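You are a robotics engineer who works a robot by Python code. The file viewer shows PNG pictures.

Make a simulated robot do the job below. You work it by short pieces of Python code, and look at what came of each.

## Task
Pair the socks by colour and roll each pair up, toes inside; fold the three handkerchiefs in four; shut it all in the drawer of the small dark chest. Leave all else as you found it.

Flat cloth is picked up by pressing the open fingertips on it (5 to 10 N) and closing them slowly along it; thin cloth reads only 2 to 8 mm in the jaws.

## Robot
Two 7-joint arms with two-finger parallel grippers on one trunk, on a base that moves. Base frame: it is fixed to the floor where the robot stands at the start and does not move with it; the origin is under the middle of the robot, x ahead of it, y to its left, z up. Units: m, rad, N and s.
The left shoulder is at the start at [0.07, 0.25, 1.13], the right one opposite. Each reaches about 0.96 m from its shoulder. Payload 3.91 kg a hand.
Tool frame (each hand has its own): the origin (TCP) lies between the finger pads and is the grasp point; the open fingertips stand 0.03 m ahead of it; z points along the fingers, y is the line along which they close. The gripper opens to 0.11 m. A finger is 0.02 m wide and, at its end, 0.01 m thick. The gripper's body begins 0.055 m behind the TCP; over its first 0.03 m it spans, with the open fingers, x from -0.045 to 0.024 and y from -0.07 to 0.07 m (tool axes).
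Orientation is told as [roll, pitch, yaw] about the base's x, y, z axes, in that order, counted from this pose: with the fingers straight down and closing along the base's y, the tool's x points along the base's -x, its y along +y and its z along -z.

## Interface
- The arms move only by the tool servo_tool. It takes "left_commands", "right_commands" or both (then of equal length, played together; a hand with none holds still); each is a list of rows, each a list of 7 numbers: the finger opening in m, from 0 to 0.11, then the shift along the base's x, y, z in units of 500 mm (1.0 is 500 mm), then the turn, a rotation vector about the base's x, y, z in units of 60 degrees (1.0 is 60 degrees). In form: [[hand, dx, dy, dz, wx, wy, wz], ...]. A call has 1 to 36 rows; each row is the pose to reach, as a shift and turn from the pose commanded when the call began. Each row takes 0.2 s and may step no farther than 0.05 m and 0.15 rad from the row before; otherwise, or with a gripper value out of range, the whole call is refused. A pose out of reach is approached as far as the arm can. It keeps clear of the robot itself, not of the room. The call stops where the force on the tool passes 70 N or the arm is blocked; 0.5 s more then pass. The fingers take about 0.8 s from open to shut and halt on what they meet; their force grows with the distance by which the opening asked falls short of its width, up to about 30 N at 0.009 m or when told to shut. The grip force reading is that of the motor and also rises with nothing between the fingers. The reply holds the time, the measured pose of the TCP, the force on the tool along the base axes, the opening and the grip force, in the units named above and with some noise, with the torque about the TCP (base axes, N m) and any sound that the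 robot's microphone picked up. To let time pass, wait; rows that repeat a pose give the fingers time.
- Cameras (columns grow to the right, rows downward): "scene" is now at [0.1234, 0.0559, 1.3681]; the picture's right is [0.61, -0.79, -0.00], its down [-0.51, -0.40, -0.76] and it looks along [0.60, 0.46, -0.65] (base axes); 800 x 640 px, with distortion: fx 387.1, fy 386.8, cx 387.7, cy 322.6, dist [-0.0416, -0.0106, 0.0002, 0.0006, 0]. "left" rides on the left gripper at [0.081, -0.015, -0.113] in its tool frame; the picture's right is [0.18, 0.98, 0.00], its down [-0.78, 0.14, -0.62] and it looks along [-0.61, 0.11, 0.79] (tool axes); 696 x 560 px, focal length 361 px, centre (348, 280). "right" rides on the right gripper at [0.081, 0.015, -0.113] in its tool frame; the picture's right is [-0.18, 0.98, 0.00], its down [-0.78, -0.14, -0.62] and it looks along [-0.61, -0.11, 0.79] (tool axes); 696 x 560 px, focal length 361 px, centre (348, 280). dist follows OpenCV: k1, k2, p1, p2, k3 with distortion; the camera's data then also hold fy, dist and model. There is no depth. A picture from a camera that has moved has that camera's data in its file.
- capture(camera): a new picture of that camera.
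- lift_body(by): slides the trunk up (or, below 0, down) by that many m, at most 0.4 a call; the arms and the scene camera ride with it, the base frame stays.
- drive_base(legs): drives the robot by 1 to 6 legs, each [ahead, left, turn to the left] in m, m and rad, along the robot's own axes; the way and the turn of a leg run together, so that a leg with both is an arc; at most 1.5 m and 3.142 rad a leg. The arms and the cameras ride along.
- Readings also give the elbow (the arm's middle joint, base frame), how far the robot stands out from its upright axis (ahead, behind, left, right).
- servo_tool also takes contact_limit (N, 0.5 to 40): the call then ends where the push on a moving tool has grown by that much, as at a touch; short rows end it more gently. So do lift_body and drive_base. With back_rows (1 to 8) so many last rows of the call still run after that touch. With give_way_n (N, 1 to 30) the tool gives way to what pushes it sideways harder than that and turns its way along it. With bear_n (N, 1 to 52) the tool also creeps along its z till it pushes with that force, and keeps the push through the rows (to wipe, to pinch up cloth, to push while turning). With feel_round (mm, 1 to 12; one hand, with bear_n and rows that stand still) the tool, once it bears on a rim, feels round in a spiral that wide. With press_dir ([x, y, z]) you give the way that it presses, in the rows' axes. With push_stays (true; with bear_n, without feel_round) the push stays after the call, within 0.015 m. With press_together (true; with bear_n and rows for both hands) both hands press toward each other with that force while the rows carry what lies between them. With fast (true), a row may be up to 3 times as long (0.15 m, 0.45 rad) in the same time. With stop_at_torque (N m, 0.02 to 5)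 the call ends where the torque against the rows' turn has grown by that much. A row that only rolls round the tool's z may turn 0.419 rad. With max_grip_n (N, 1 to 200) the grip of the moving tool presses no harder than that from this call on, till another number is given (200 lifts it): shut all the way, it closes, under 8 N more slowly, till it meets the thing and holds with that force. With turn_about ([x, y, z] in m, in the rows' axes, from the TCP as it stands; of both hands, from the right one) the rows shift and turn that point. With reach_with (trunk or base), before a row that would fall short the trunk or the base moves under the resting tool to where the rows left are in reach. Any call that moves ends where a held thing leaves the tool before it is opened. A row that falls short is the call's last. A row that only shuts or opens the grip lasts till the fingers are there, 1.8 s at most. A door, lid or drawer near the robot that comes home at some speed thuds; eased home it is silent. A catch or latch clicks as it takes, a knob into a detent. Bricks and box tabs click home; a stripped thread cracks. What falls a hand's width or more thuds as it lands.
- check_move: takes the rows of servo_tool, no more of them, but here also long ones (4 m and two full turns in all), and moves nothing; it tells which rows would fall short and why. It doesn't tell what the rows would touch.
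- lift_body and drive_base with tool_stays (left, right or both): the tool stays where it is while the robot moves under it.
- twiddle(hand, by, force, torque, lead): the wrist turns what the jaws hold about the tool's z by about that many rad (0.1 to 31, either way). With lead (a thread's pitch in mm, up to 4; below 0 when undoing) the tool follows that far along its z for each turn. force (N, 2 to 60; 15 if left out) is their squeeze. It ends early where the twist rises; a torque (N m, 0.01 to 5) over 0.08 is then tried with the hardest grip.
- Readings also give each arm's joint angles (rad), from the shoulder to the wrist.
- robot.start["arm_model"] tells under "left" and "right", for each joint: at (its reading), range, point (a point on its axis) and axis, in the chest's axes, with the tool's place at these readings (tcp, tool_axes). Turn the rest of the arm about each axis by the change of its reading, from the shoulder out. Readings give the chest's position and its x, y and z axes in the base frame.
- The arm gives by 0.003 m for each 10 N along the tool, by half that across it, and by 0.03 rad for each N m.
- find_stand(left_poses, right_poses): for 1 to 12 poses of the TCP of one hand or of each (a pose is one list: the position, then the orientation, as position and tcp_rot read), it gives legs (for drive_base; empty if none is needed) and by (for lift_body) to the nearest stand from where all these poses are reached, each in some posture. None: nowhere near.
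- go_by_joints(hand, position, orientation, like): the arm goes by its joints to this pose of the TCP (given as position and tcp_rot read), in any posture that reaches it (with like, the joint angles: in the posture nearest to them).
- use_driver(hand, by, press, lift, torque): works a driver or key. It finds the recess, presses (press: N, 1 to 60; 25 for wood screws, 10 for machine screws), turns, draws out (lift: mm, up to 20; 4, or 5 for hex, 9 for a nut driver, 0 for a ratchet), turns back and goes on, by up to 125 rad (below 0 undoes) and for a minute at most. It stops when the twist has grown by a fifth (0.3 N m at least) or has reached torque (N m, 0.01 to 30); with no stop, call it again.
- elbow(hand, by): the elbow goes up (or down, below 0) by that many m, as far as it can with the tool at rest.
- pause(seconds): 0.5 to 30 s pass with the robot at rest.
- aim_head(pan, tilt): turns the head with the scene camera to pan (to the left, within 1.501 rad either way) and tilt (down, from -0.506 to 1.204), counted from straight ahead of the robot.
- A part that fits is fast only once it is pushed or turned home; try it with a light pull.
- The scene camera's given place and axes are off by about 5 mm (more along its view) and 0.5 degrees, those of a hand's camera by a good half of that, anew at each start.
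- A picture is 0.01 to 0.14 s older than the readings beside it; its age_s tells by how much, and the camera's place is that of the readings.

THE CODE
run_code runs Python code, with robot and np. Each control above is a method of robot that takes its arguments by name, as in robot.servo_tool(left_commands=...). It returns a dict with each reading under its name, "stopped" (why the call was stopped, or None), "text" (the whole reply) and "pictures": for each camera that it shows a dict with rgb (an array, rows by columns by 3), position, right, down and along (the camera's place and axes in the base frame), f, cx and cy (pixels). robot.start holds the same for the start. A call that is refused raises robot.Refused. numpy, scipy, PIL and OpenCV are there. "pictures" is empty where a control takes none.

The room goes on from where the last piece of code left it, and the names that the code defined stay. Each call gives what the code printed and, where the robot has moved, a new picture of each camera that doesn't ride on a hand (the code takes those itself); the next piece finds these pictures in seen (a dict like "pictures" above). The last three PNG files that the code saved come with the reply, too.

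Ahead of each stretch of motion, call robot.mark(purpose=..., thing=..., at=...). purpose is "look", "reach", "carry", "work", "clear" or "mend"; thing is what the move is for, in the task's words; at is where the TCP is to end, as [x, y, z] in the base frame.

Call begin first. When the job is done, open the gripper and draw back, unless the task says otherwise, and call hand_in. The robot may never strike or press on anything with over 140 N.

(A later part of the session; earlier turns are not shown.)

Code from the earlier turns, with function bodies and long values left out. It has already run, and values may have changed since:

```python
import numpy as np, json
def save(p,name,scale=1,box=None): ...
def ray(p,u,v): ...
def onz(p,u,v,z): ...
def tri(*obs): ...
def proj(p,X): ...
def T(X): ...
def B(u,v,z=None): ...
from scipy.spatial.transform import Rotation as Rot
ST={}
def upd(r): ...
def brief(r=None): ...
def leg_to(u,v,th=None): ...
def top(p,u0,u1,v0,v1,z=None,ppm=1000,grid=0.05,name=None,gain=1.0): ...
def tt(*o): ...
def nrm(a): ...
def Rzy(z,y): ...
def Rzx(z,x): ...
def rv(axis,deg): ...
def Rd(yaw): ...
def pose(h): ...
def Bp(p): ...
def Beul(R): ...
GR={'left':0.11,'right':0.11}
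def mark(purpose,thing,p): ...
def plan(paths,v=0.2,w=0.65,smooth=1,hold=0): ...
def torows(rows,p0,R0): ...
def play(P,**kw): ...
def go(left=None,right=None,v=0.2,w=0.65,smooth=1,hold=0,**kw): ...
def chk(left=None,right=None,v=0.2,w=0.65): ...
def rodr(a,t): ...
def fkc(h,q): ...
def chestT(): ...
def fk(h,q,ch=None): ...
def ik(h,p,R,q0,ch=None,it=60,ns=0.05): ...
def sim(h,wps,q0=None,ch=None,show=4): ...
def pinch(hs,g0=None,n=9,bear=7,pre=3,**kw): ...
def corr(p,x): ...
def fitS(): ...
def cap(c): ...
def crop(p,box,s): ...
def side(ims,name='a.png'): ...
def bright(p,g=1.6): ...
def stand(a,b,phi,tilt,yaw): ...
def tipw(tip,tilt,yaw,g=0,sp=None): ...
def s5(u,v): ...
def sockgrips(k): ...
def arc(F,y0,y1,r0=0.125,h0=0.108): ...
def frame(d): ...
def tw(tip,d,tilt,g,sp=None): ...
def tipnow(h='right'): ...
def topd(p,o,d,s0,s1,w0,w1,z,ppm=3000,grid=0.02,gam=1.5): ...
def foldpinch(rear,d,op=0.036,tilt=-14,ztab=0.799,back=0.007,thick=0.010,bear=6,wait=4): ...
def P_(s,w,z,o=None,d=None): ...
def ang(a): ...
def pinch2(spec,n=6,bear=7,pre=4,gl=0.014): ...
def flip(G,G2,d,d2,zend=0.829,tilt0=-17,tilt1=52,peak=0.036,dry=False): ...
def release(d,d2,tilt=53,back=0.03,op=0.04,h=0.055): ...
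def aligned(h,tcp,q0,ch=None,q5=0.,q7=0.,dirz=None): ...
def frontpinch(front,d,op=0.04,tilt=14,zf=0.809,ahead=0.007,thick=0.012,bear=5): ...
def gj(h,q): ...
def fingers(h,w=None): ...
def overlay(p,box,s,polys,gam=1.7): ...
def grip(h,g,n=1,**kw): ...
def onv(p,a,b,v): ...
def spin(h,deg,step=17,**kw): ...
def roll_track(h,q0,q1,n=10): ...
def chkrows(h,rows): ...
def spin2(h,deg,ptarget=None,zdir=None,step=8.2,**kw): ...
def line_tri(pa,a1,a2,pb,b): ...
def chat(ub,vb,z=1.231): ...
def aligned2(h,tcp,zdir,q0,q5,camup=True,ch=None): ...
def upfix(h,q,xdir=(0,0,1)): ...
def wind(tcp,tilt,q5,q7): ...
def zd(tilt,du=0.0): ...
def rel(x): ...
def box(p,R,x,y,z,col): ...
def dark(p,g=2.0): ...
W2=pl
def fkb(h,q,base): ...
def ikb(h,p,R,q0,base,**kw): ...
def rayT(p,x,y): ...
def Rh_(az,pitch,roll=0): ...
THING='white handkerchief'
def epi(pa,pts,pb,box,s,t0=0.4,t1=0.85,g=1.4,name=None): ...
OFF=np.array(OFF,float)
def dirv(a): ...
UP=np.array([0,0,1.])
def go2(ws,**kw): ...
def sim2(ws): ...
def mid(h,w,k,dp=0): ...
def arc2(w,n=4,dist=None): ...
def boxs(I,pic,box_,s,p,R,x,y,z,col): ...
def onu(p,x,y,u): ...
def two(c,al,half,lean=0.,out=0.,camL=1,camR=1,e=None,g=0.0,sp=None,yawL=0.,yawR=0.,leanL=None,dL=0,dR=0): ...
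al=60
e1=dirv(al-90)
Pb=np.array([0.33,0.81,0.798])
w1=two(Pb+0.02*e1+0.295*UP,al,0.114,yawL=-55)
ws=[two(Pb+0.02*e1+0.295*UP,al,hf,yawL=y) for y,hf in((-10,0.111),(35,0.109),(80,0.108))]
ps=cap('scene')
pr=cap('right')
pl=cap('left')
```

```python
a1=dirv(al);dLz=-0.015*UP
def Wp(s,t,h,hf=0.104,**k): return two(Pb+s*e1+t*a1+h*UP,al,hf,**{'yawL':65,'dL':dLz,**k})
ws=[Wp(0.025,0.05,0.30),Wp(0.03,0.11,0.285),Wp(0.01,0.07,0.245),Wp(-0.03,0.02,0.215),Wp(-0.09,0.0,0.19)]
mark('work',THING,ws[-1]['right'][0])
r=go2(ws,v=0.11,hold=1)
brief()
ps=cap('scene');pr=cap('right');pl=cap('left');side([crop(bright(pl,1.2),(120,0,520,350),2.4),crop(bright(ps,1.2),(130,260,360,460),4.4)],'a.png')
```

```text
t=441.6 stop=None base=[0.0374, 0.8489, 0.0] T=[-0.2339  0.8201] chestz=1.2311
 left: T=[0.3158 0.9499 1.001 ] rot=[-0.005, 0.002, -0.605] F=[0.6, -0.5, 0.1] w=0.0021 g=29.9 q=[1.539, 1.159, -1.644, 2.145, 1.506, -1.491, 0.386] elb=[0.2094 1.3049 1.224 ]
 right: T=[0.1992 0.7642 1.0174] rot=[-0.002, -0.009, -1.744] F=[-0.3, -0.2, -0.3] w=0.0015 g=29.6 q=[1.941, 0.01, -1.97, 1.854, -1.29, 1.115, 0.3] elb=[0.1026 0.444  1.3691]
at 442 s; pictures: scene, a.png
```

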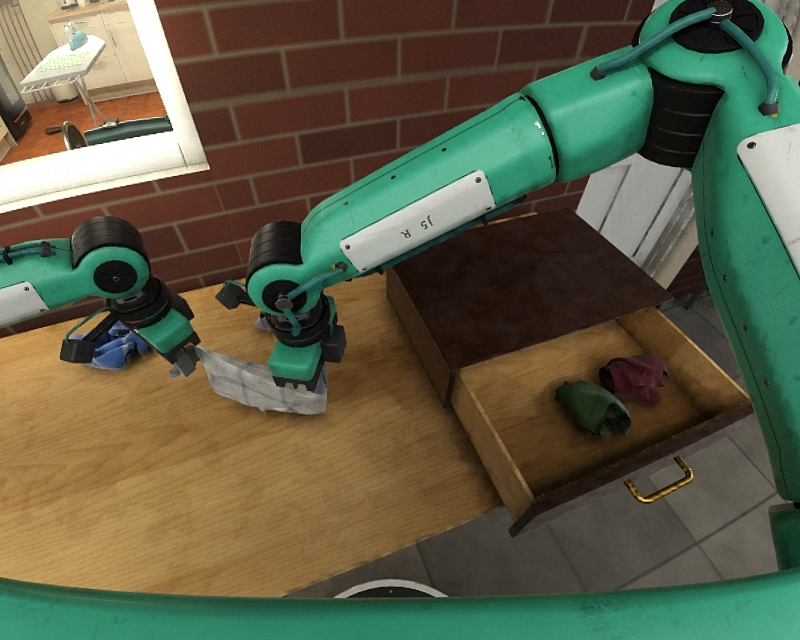

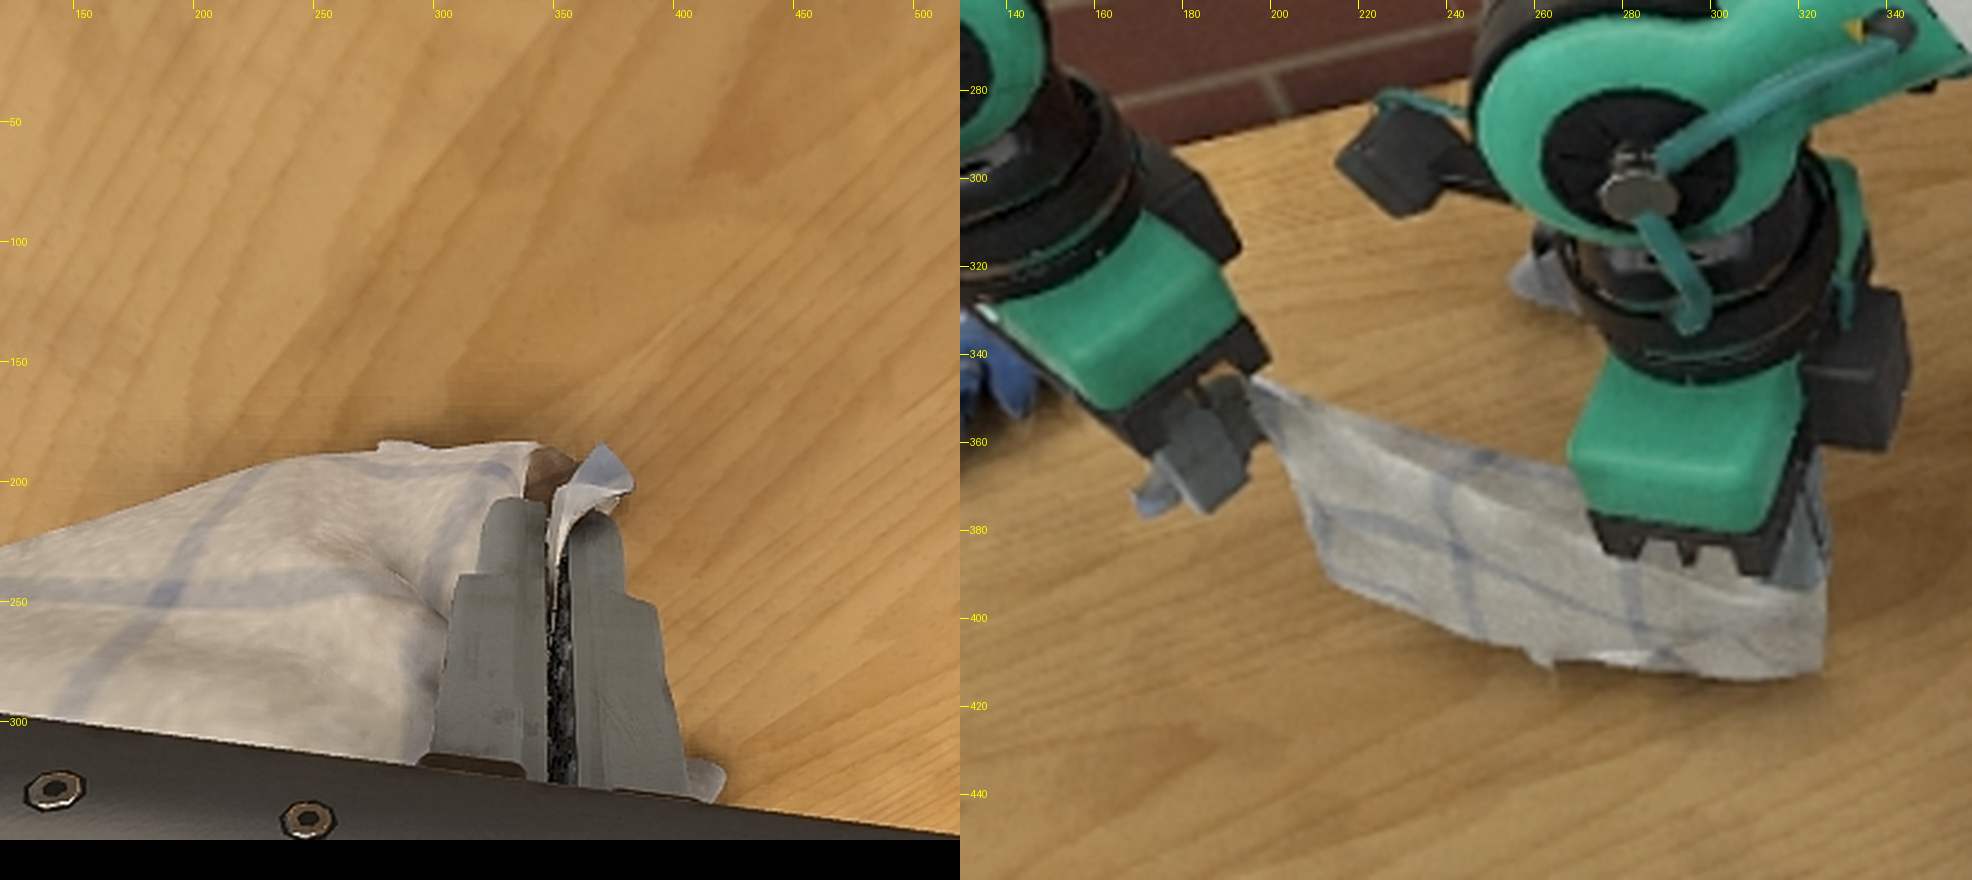

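```python
ws=[two((0.175,0.865,0.798+0.13),67,0.104,yawL=60,dL=dLz*0.7,lean=-8,leanL=4),two((0.11,0.868,0.798+0.07),74,0.104,yawL=55,dL=dLz*0.4,lean=-16,leanL=9),two((0.07,0.868,0.798+0.012),79,0.104,yawL=50,lean=-25,leanL=13)]
sim2(ws)
mark('work',THING,ws[-1]['right'][0])
r=go2(ws,v=0.11,hold=1)
brief()
ps=cap('scene');pr=cap('right');pl=cap('left');side([crop(bright(pl,1.2),(120,0,696,350),2)],'a.png');save(pr,'b.png')
```

```text
left
   [0.228 0.963 0.945] q [ 1.4   1.21 -1.7   2.33  1.39 -1.43  0.56] err 0.000 0.00 elb [0.19 1.32 1.2 ]
   [0.154 0.97  0.89 ] q [ 1.22  1.2  -1.76  2.41  1.25 -1.37  0.71] err 0.000 0.00 elb [0.19 1.32 1.17]
   [0.107 0.972 0.837] q [ 1.06  1.16 -1.8   2.4   1.13 -1.3   0.77] err 0.000 0.00 elb [0.19 1.31 1.14]
right
   [0.131 0.771 0.958] q [ 1.88 -0.06 -2.04  2.06 -1.64  1.08  0.58] err 0.000 0.00 elb [0.12 0.47 1.34]
   [0.073 0.77  0.897] q [ 1.73 -0.15 -2.14  2.2  -2.03  1.2   0.82] err 0.000 0.00 elb [0.14 0.5  1.28]
   [0.038 0.768 0.837] q [ 1.53 -0.24 -2.3   2.22 -2.36  1.4   0.97] err 0.000 0.00 elb [0.14 0.53 1.2 ]
t=445.4 stop=None base=[0.0374, 0.8489, 0.002] T=[-0.2339  0.8201] chestz=1.2319
 left: T=[0.1061 0.9716 0.8371] rot=[-0.143, 0.171, -0.553] F=[0.7, -0.8, 0.0] w=0.0021 g=29.8 q=[1.154, 1.141, -1.913, 2.41, 1.117, -1.265, 0.803] elb=[0.1962 1.3068 1.151 ]
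 right: T=[0.038  0.7682 0.8376] rot=[0.436, 0.0, -1.407] F=[-0.8, 0.2, -0.3] w=0.0015 g=30.5 q=[1.452, -0.166, -2.253, 2.225, -2.405, 1.475, 0.894] elb=[0.1369 0.5024 1.173 ]
at 445 s; pictures: scene, a.png, b.png
```

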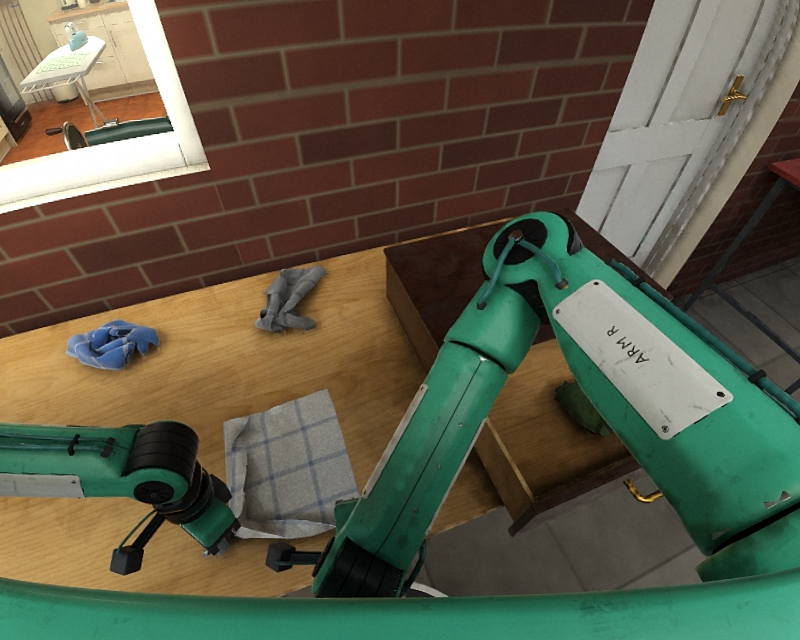

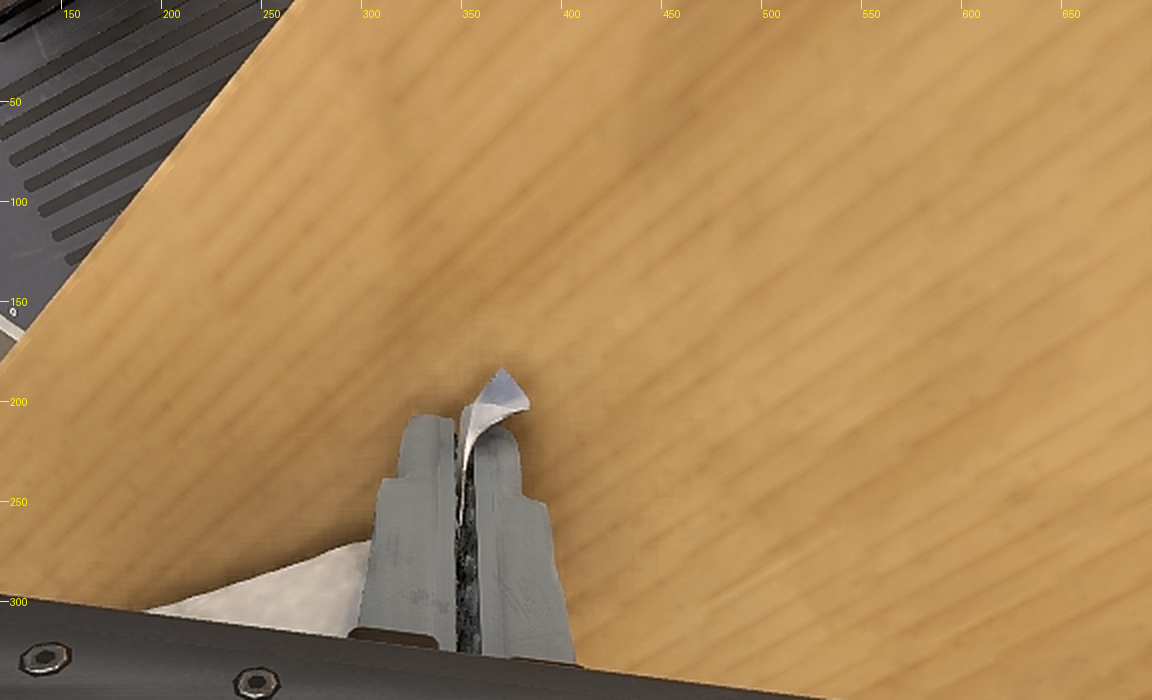

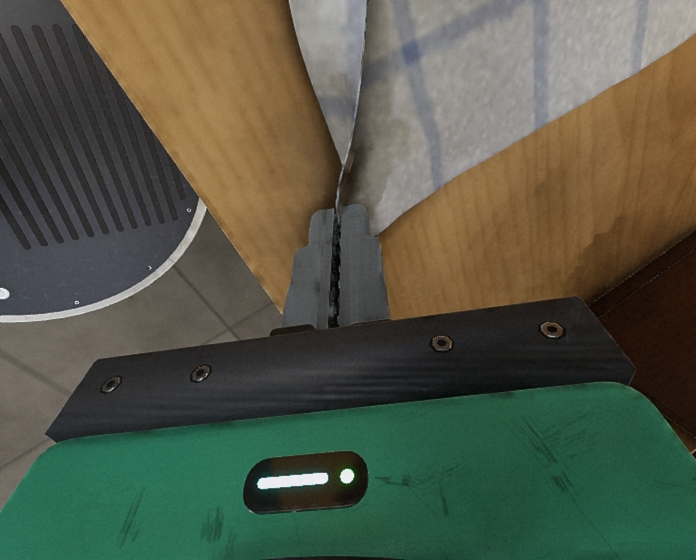

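```python
a=top(bright(ps,1.3),0.0,0.42,0.66,1.12,z=0.802,ppm=1700,grid=0.05)
pL,RL=pose('left')
mark('clear',THING,(0.17,1.03,0.95))
r=go(left=[(pL,RL,0.03),(pL+[0.005,0.01,0.05],RL,0.04,0.1),((0.17,1.03,0.95),Rd(-100),0.04,0.15)],hold=1)
ps=cap('scene');pl=cap('left')
b=top(bright(ps,1.3),0.0,0.42,0.66,1.12,z=0.802,ppm=1700,grid=0.05)
side([a,b],'a.png');save(pl,'b.png');brief()
```

```text
t=447.3 stop=None base=[0.0374, 0.8489, 0.0] T=[-0.2339  0.8201] chestz=1.2319
 left: T=[0.1352 0.9988 0.91  ] rot=[-0.112, 0.1, -0.864] F=[0.5, -0.3, -0.3] w=0.0405 g=0.0 q=[1.304, 1.304, -1.827, 2.515, 1.244, -1.384, 0.389] elb=[0.1607 1.3464 1.1941]
 right: T=[0.0384 0.768  0.8376] rot=[0.434, 0.002, -1.405] F=[-0.6, 0.0, -0.4] w=0.0015 g=30.4 q=[1.454, -0.166, -2.253, 2.225, -2.403, 1.473, 0.894] elb=[0.1369 0.5025 1.1741]
at 447 s; pictures: scene, a.png, b.png
```

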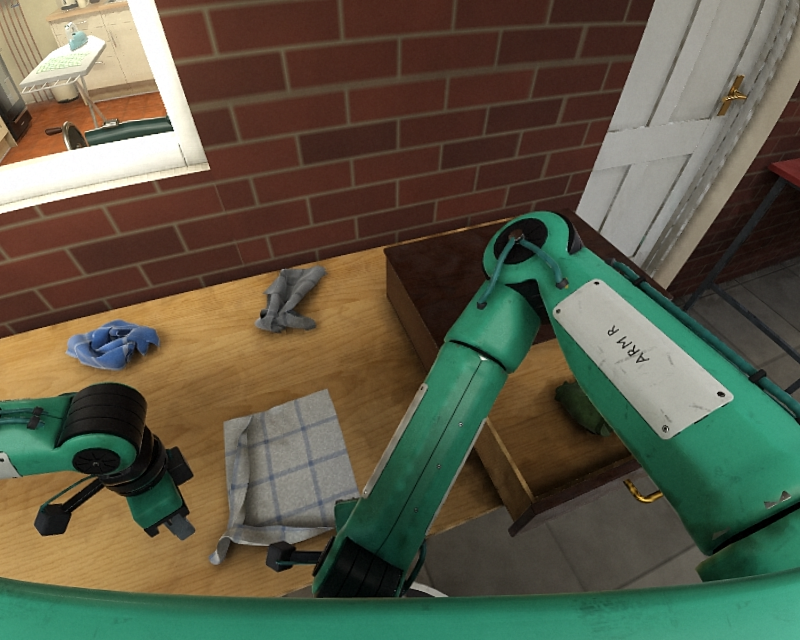

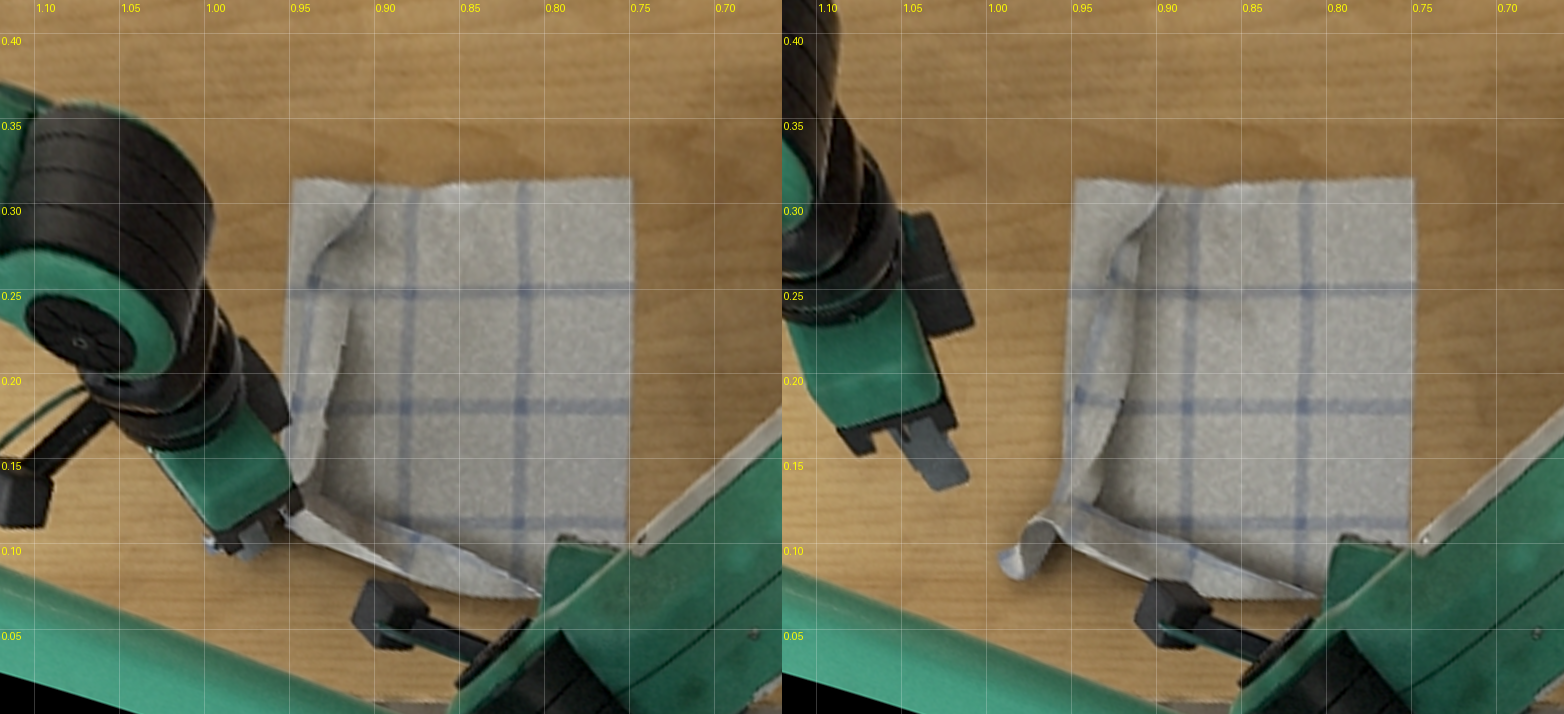

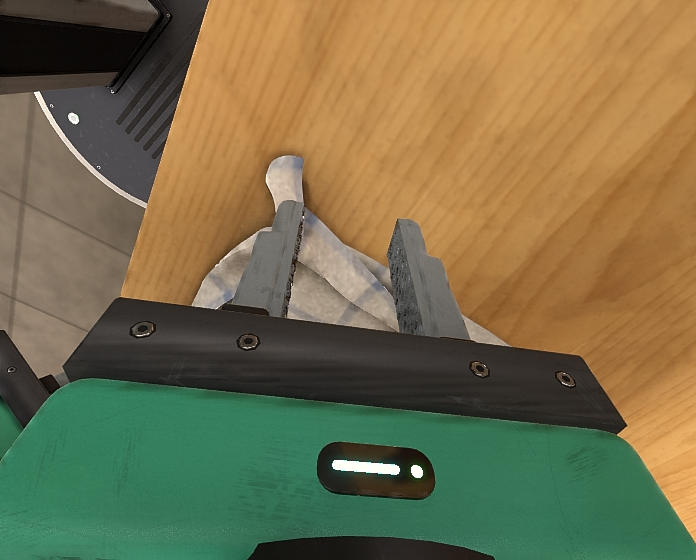

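```python
side([crop(bright(pl,1.1),(180,140,420,340),4),crop(bright(ps,1.4),(195,400,345,575),5)],'a.png')
side([crop(dark(W2,0.8),(270,160,420,340),4)],'b.png')
```

```text
at 447 s; pictures: a.png, b.png
```

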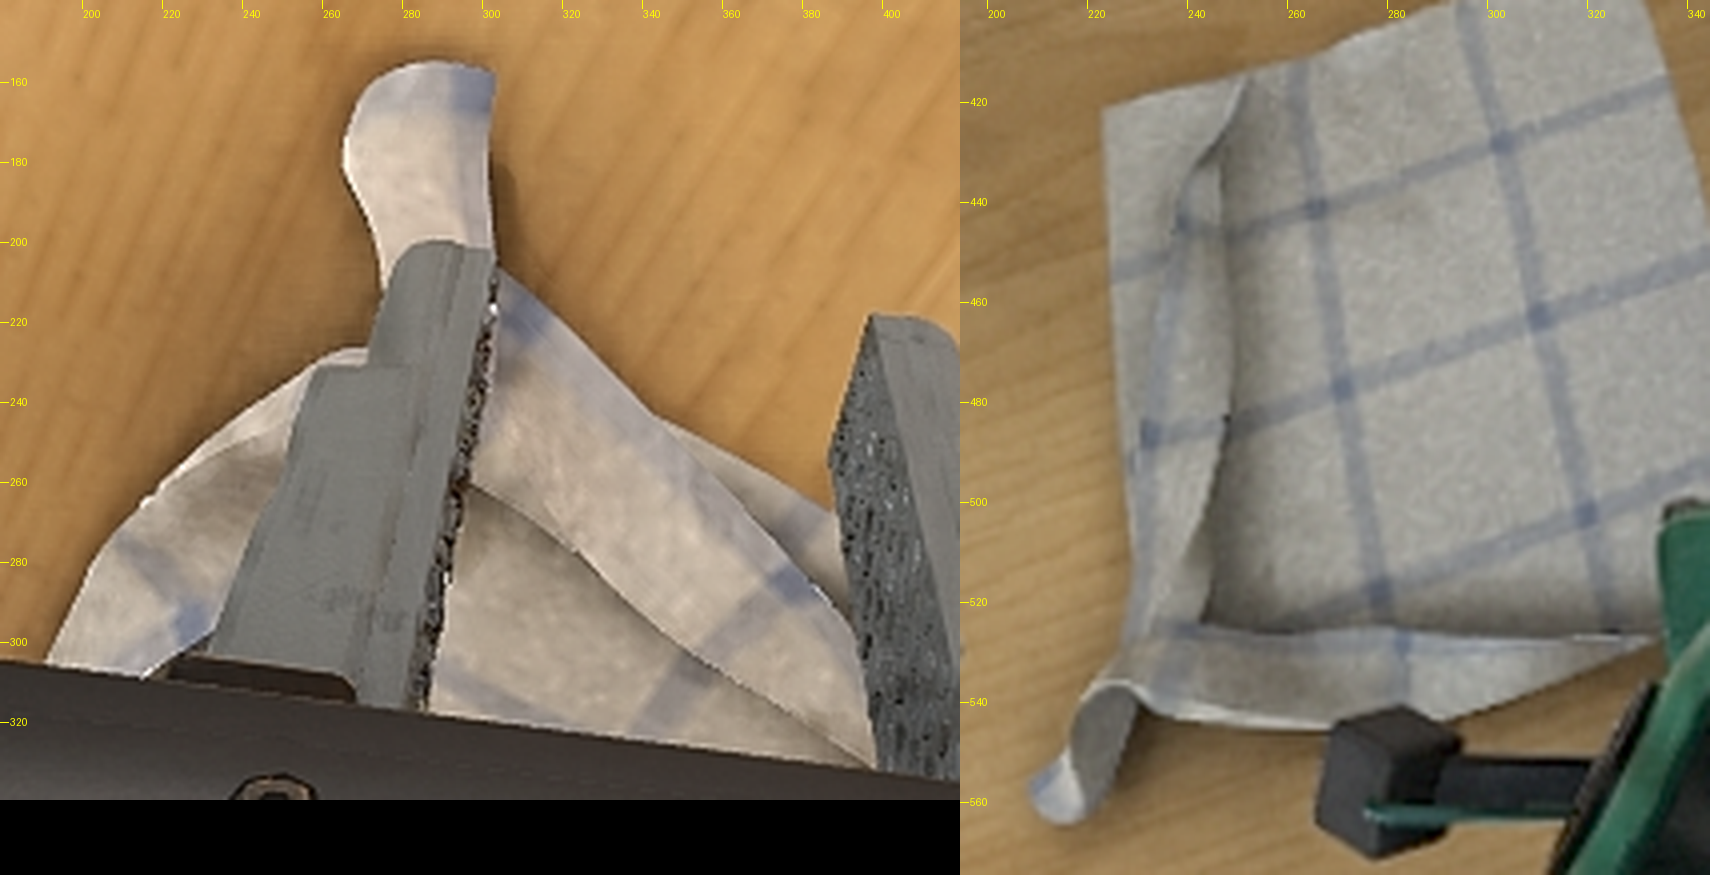

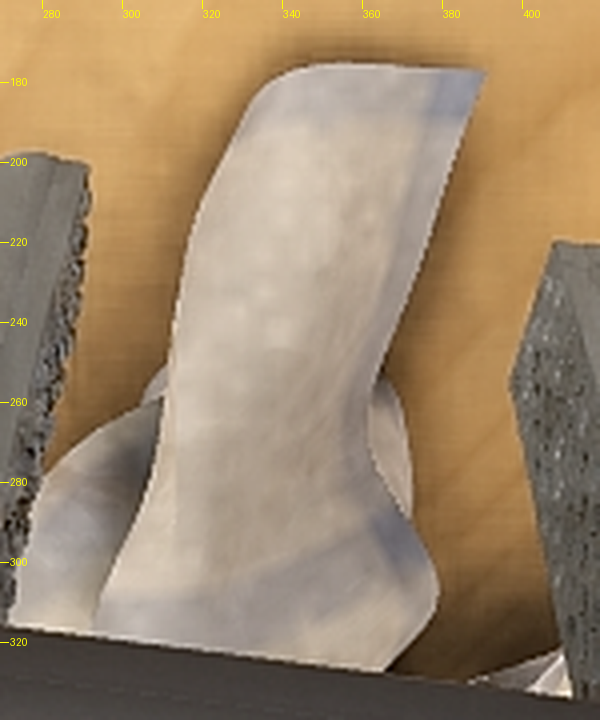

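```python
pR,RR=pose('right')
wl=[((0.17,0.98,0.92),Rd(-55),0.04),((0.21,0.93,0.93),Rd(-35),0.04),((0.31,0.775,0.90),Rd(0),0.036)]
wr=[(pR,RR,0.028,0.05),(pR-0.045*RR[:,2],RR,0.03,0.1),((0.055,0.762,0.90),Rd(-180),0.036)]
sim('left',wl);sim('right',wr)
mark('mend',THING,(0.058,0.762,0.83))
r=go(left=wl,right=wr,v=0.15,w=0.65,hold=1)
ps=cap('scene');pl=cap('left');pr=cap('right')
a=top(pl,0.22,0.36,0.68,0.86,z=0.80,ppm=4000,grid=0.02);b=top(pr,0.0,0.14,0.68,0.86,z=0.80,ppm=4000,grid=0.02)
side([a,b],'a.png');brief()
```

```text
[0.17 0.98 0.92] q [ 1.28  1.28 -1.75  2.48  1.15 -1.37  0.65] err 0.009 0.02 elb [0.17 1.34 1.19]
   [0.21 0.93 0.93] q [ 1.29  1.12 -1.65  2.37  1.25 -1.43  1.02] err 0.000 0.00 elb [0.21 1.3  1.18]
   [0.31  0.775 0.9  ] q [ 1.27  0.67 -1.58  1.88  1.29 -1.46  1.57] err 0.000 0.00 elb [0.29 1.14 1.14]
   [0.038 0.768 0.838] q [ 1.44 -0.15 -2.24  2.22 -2.41  1.48  0.87] err 0.000 0.00 elb [0.14 0.5  1.17]
   [0.02  0.771 0.878] q [ 1.46 -0.15 -2.15  2.31 -2.34  1.57  0.88] err 0.000 0.00 elb [0.14 0.5  1.18]
   [0.055 0.762 0.9  ] q [ 1.32  0.13 -1.82  2.17 -1.93  1.48  1.73] err 0.000 0.00 elb [0.1  0.4  1.13]
t=449.2 stop=None base=[0.0374, 0.8489, 0.002] T=[-0.2339  0.8201] chestz=1.2306
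 left: T=[0.1918 0.9533 0.9255] rot=[0.0, -0.002, -0.419] F=[0.5, -0.3, -0.1] w=0.0405 g=0.1 q=[1.353, 1.192, -1.758, 2.443, 1.211, -1.388, 0.874] elb=[0.1954 1.3165 1.192 ]
 right: T=[0.0325 0.769  0.8493] rot=[0.43, -0.002, -1.405] F=[-0.4, 0.0, -0.4] w=0.0294 g=0.2 q=[1.466, -0.168, -2.225, 2.253, -2.374, 1.497, 0.897] elb=[0.1386 0.5043 1.1779]
at 449 s; pictures: scene, a.png
```

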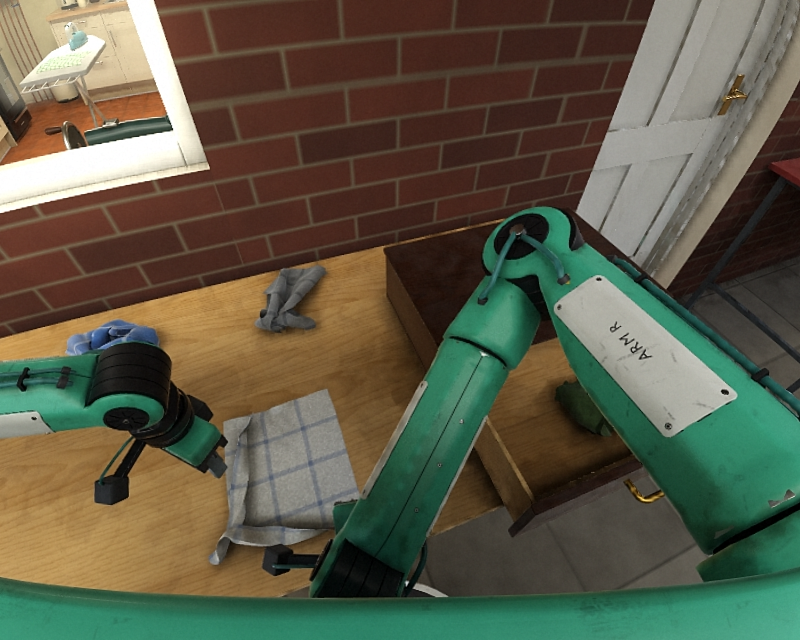

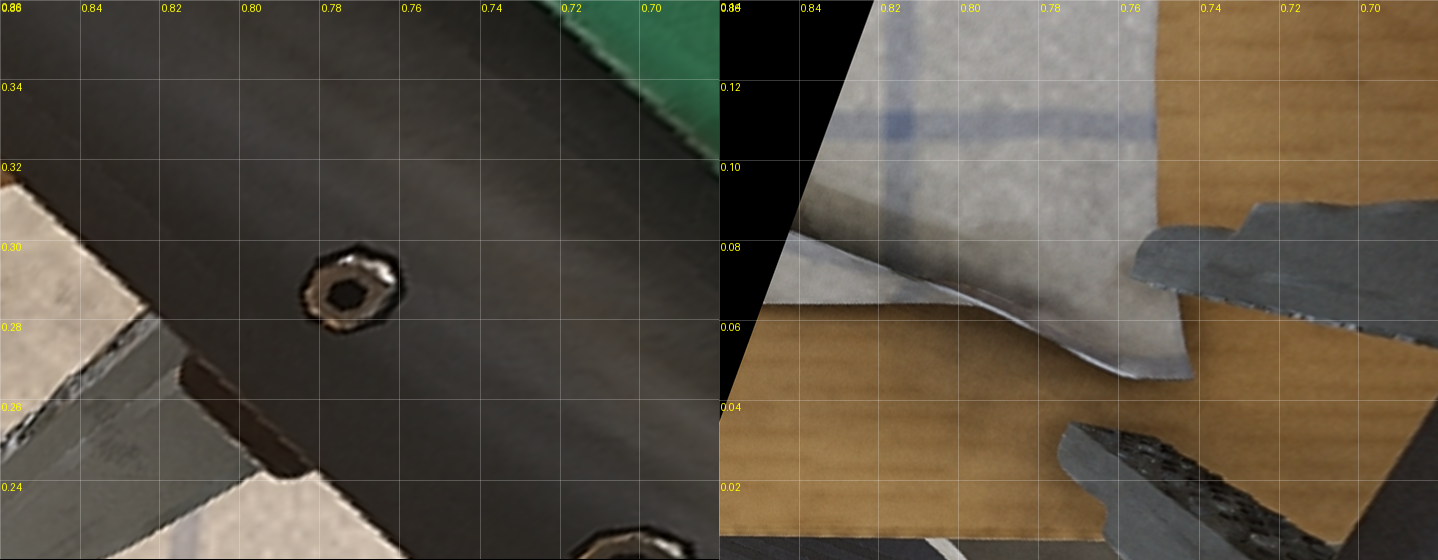

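```python
print([l for l in r['text'].split('\n') if 'reach' in l])
def play(P,**kw):
    N=len(next(iter(P.values())));ref={h:pose(h) for h in P};i=0
    while i<N:
        j=min(N,i+36)
        if N-i>36 and N-i<=72: j=i+(N-i+1)//2
        for h in P:
            for m in range(i,j):
                if Rot.from_matrix(P[h][m][1]@ref[h][1].T).magnitude()>2.95: j=m;break
        args={h+'_commands':torows(P[h][i:j],*ref[h]) for h in P}
        r=upd(robot.servo_tool(**args,**kw))
        short=[l for l in r['text'].split('\n') if 'out of reach' in l]
        if short:
            print('SHORT:',short);r['short']=short
            for h in P:
                if GR[h]>0 or P[h][j-1][2]>0: GR[h]=ST[h+'_width'] if ST[h+'_gripper_force']<1.5 else 0.0
            return r
        for h in P: GR[h]=P[h][j-1][2];ref[h]=P[h][j-1][:2]
        if r['stopped']: print('STOP:',r['stopped']);return r
        i=j
    return r
GR['left']=0.04;GR['right']=0.03
pR,RR=pose('right')
wl=[((0.22,0.91,0.925),Rd(-32),0.04),((0.31,0.775,0.90),Rd(0),0.036)]
wr=[((0.045,0.76,0.88),rv([0,1,0],-10)@Rd(-115),0.03,0.1),((0.06,0.762,0.90),Rd(-180),0.036)]
chk(left=wl,right=wr)
```

```text
["right hand out of reach, approached as far as the arm can: row 7 (row 7: the arm would meet the robot's body; short by 0.011 m and 0.0 rad)"]
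12 rows: every row is in reach
at 449 s; pictures: scene
```

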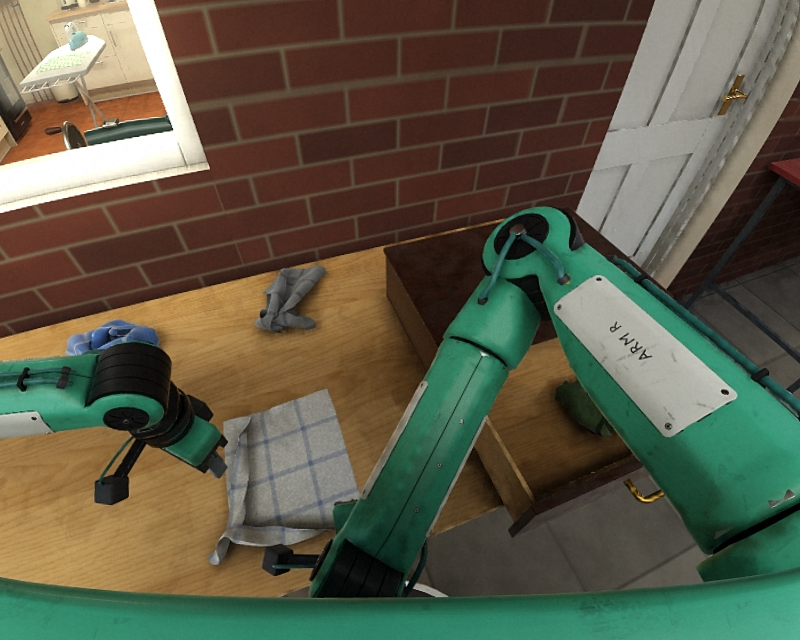

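```python
r=go(left=wl,right=wr,v=0.15,w=0.65,hold=1)
ps=cap('scene');pl=cap('left');pr=cap('right')
a=top(pl,0.22,0.36,0.68,0.86,z=0.80,ppm=4000,grid=0.02);b=top(pr,0.0,0.14,0.68,0.86,z=0.80,ppm=4000,grid=0.02)
side([a,b],'a.png');save(pr,'b.png');brief()
```

```text
t=452.5 stop=None base=[0.0374, 0.8489, 0.0] T=[-0.2339  0.8201] chestz=1.231
 left: T=[0.3092 0.7752 0.8997] rot=[0.005, 0.0, 0.353] F=[0.7, -0.5, 0.1] w=0.0375 g=0.1 q=[1.325, 0.674, -1.637, 1.89, 1.312, -1.429, 1.597] elb=[0.2945 1.1403 1.151 ]
 right: T=[0.06   0.7624 0.8997] rot=[0.004, -0.002, -2.796] F=[-0.6, -0.2, 0.1] w=0.0354 g=0.0 q=[1.318, 0.131, -1.81, 2.168, -1.934, 1.499, 1.735] elb=[0.0949 0.3966 1.1269]
at 452 s; pictures: scene, a.png, b.png
```

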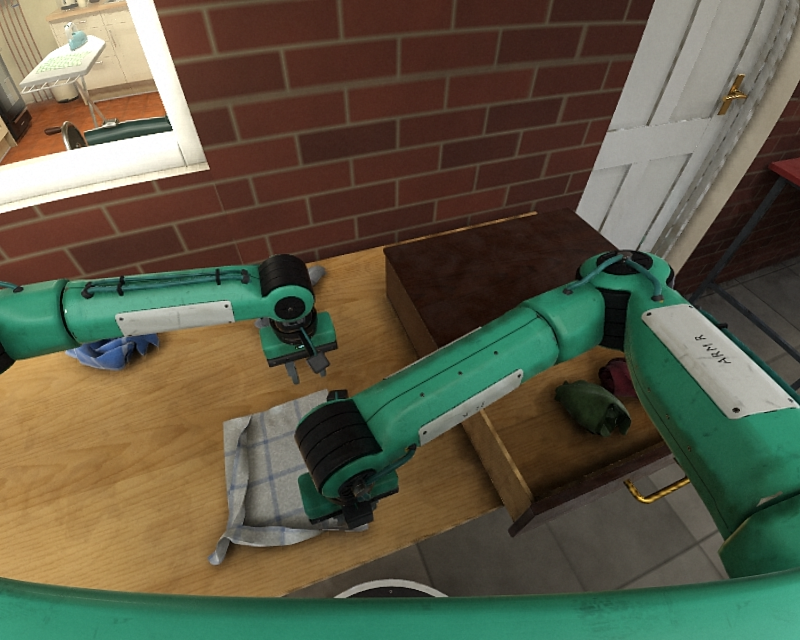

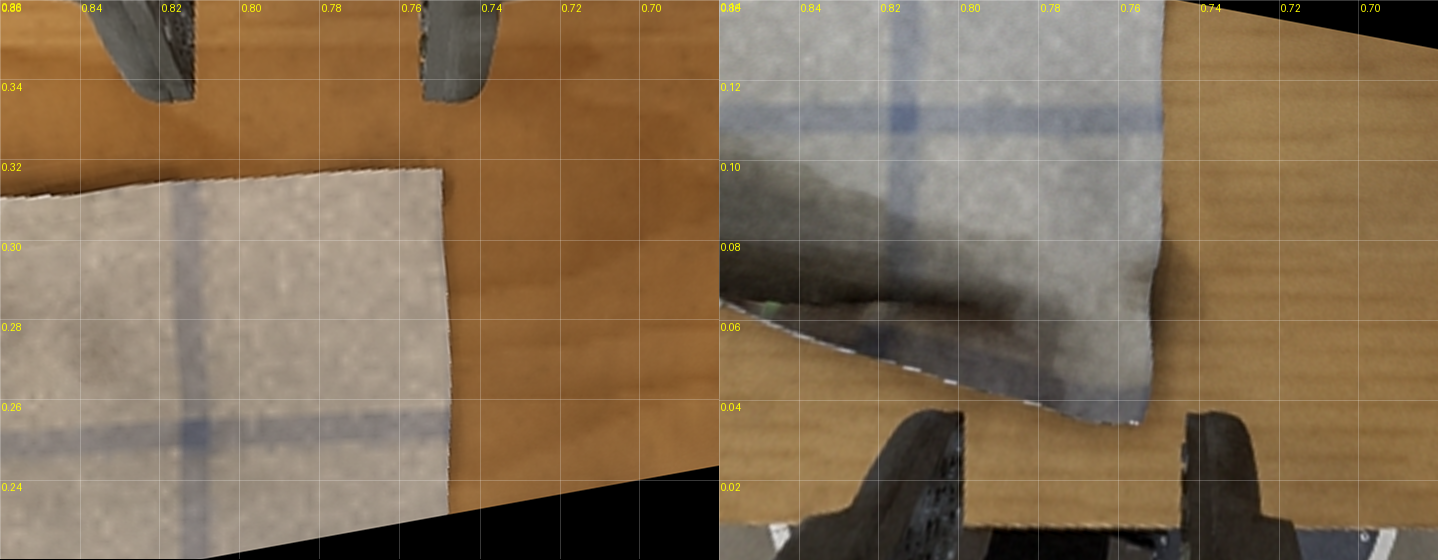

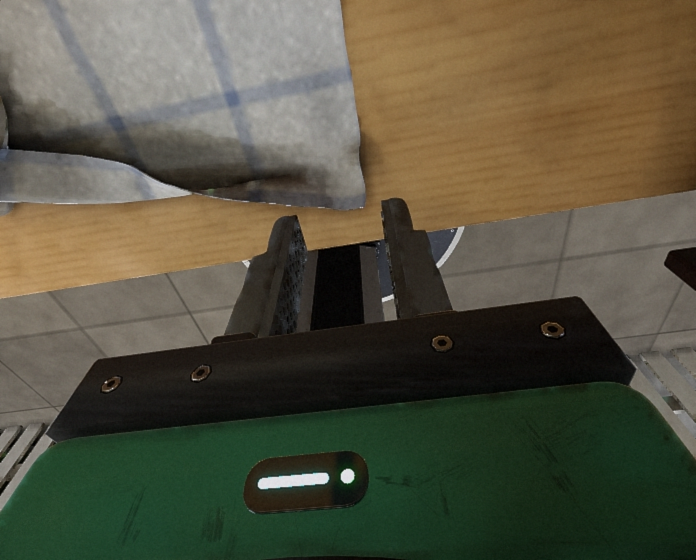

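```python
cl=np.array([0.303,0.761,0.832]);cr=np.array([0.065,0.763,0.833])
mark('reach',THING,cr)
r=go(left=[(cl+0.015*UP,Rd(0),0.036),(cl,Rd(0),0.036,0.06)],right=[(cr+0.015*UP,Rd(-180),0.036),(cr,Rd(-180),0.036,0.06)],v=0.12)
r=pinch2({'left':(0,0,0),'right':(0,0,0)},n=6,bear=7,pre=3)
brief()
ps=cap('scene');pl=cap('left');pr=cap('right');side([crop(pl,(200,60,500,330),2.5),crop(bright(pr,1.3),(200,60,500,330),2.5)],'a.png')
```

```text
t=457.9 stop=None base=[0.0374, 0.8489, 0.002] T=[-0.2339  0.8201] chestz=1.2316
 left: T=[0.3035 0.7603 0.8286] rot=[0.0, -0.002, 0.354] F=[-0.9, 0.4, 7.2] w=0.0018 g=29.9 q=[1.225, 0.609, -1.689, 1.792, 1.21, -1.333, 1.6] elb=[0.2903 1.1194 1.114 ]
 right: T=[0.0654 0.7628 0.8326] rot=[-0.003, 0.01, -2.787] F=[1.8, 0.1, 8.4] w=0.0039 g=26.5 q=[1.234, 0.133, -1.922, 2.072, -2.073, 1.405, 1.686] elb=[0.0849 0.399  1.0939]
at 458 s; pictures: scene, a.png
```

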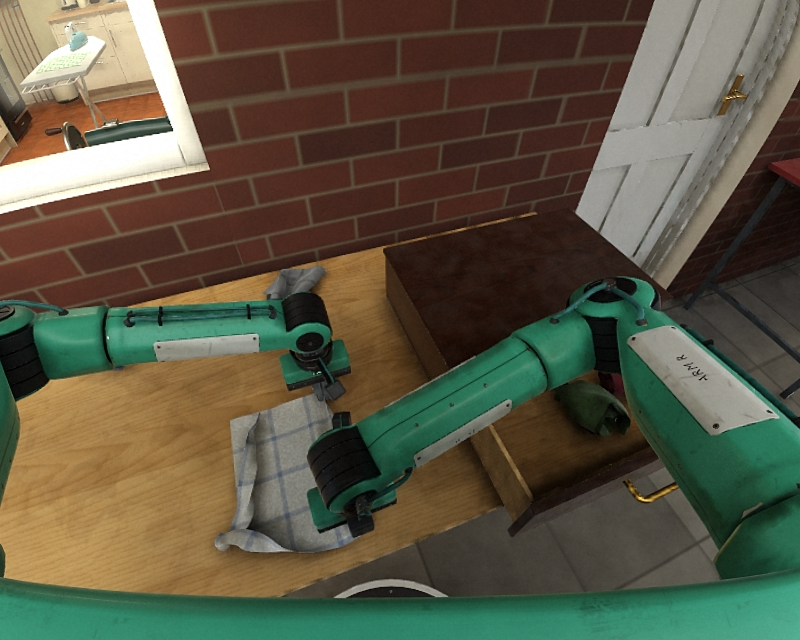

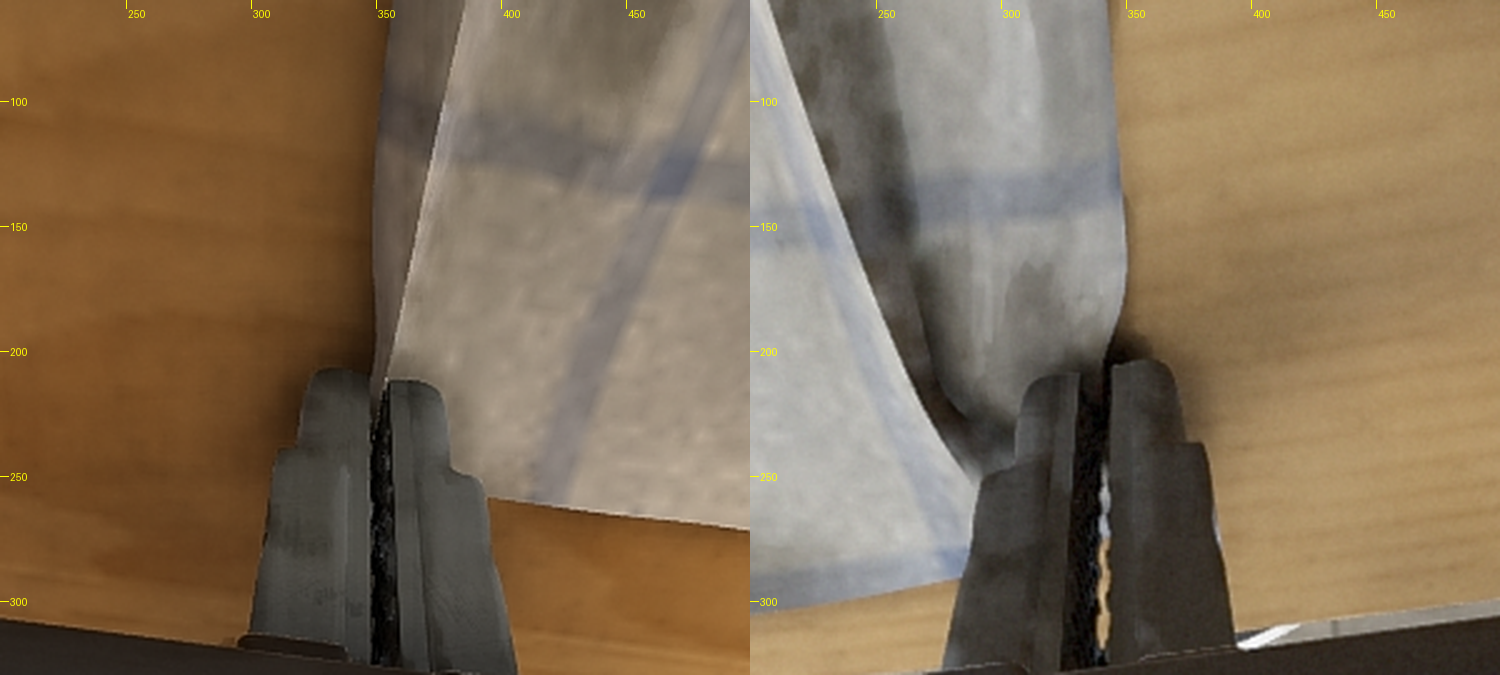

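```python
c0=(tipnow('left')+OFF+tipnow('right'))/2;hf=np.linalg.norm((tipnow('left')+OFF-tipnow('right'))[:2])/2;print(np.round(c0,3),hf)
ws=[two(c0+[0.005,0.005,0.04],0,hf-0.001,camL=-1),two((0.20,0.80,0.92),10,hf-0.001,camL=-1),two((0.225,0.83,1.01),28,hf-0.001,camL=-1)]
sim2(ws+[two((0.23,0.85,1.09),50,hf,camL=-1)])
mark('work',THING,ws[-1]['right'][0])
r=go2(ws,v=0.14,hold=1)
brief()
ps=cap('scene');pl=cap('left');pr=cap('right');side([crop(pl,(150,0,600,330),1.8),crop(bright(pr,1.3),(100,0,550,330),1.8)],'a.png')
```

```text
[0.179 0.76  0.802] 0.11374180085655936
left
   [0.308 0.768 0.87 ] q [ 1.27  0.65 -1.65  1.84  1.27 -1.38  1.58] err 0.000 0.00 elb [0.29 1.13 1.13]
   [0.322 0.823 0.948] q [ 1.37  0.81 -1.58  1.96  1.39 -1.48  1.69] err 0.000 0.00 elb [0.28 1.19 1.18]
   [0.335 0.886 1.038] q [ 1.51  0.98 -1.51  2.03  1.55 -1.59  1.89] err 0.000 0.00 elb [0.25 1.25 1.22]
   [0.314 0.94  1.118] q [ 1.68  1.12 -1.47  2.12  1.71 -1.71  2.23] err 0.000 0.00 elb [0.22 1.29 1.25]
right
   [0.072 0.765 0.872] q [ 1.29  0.12 -1.86  2.09 -1.97  1.44  1.68] err 0.000 0.00 elb [0.09 0.4  1.12]
   [0.089 0.78  0.95 ] q [ 1.45  0.07 -1.75  2.1  -1.77  1.47  1.52] err 0.000 0.00 elb [0.11 0.41 1.18]
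   [0.125 0.777 1.04 ] q [ 1.64  0.09 -1.63  2.04 -1.53  1.49  1.11] err 0.000 0.00 elb [0.11 0.41 1.26]
   [0.157 0.763 1.12 ] q [ 1.78  0.12 -1.55  1.95 -1.35  1.54  0.6 ] err 0.000 0.00 elb [0.1  0.4  1.32]
t=460.8 stop=None base=[0.0374, 0.8489, 0.002] T=[-0.2339  0.8201] chestz=1.2312
 left: T=[0.3347 0.8869 1.0356] rot=[-0.003, 0.005, 0.836] F=[0.5, -0.8, 0.2] w=0.0018 g=30.5 q=[1.494, 0.984, -1.485, 2.046, 1.543, -1.604, 1.897] elb=[0.2522 1.25   1.2149]
 right: T=[0.1255 0.7771 1.037 ] rot=[0.0, -0.009, -2.3] F=[0.1, -0.3, -0.4] w=0.0021 g=21.2 q=[1.553, 0.089, -1.566, 2.049, -1.58, 1.588, 1.117] elb=[0.1146 0.4075 1.2241]
at 461 s; pictures: scene, a.png
```

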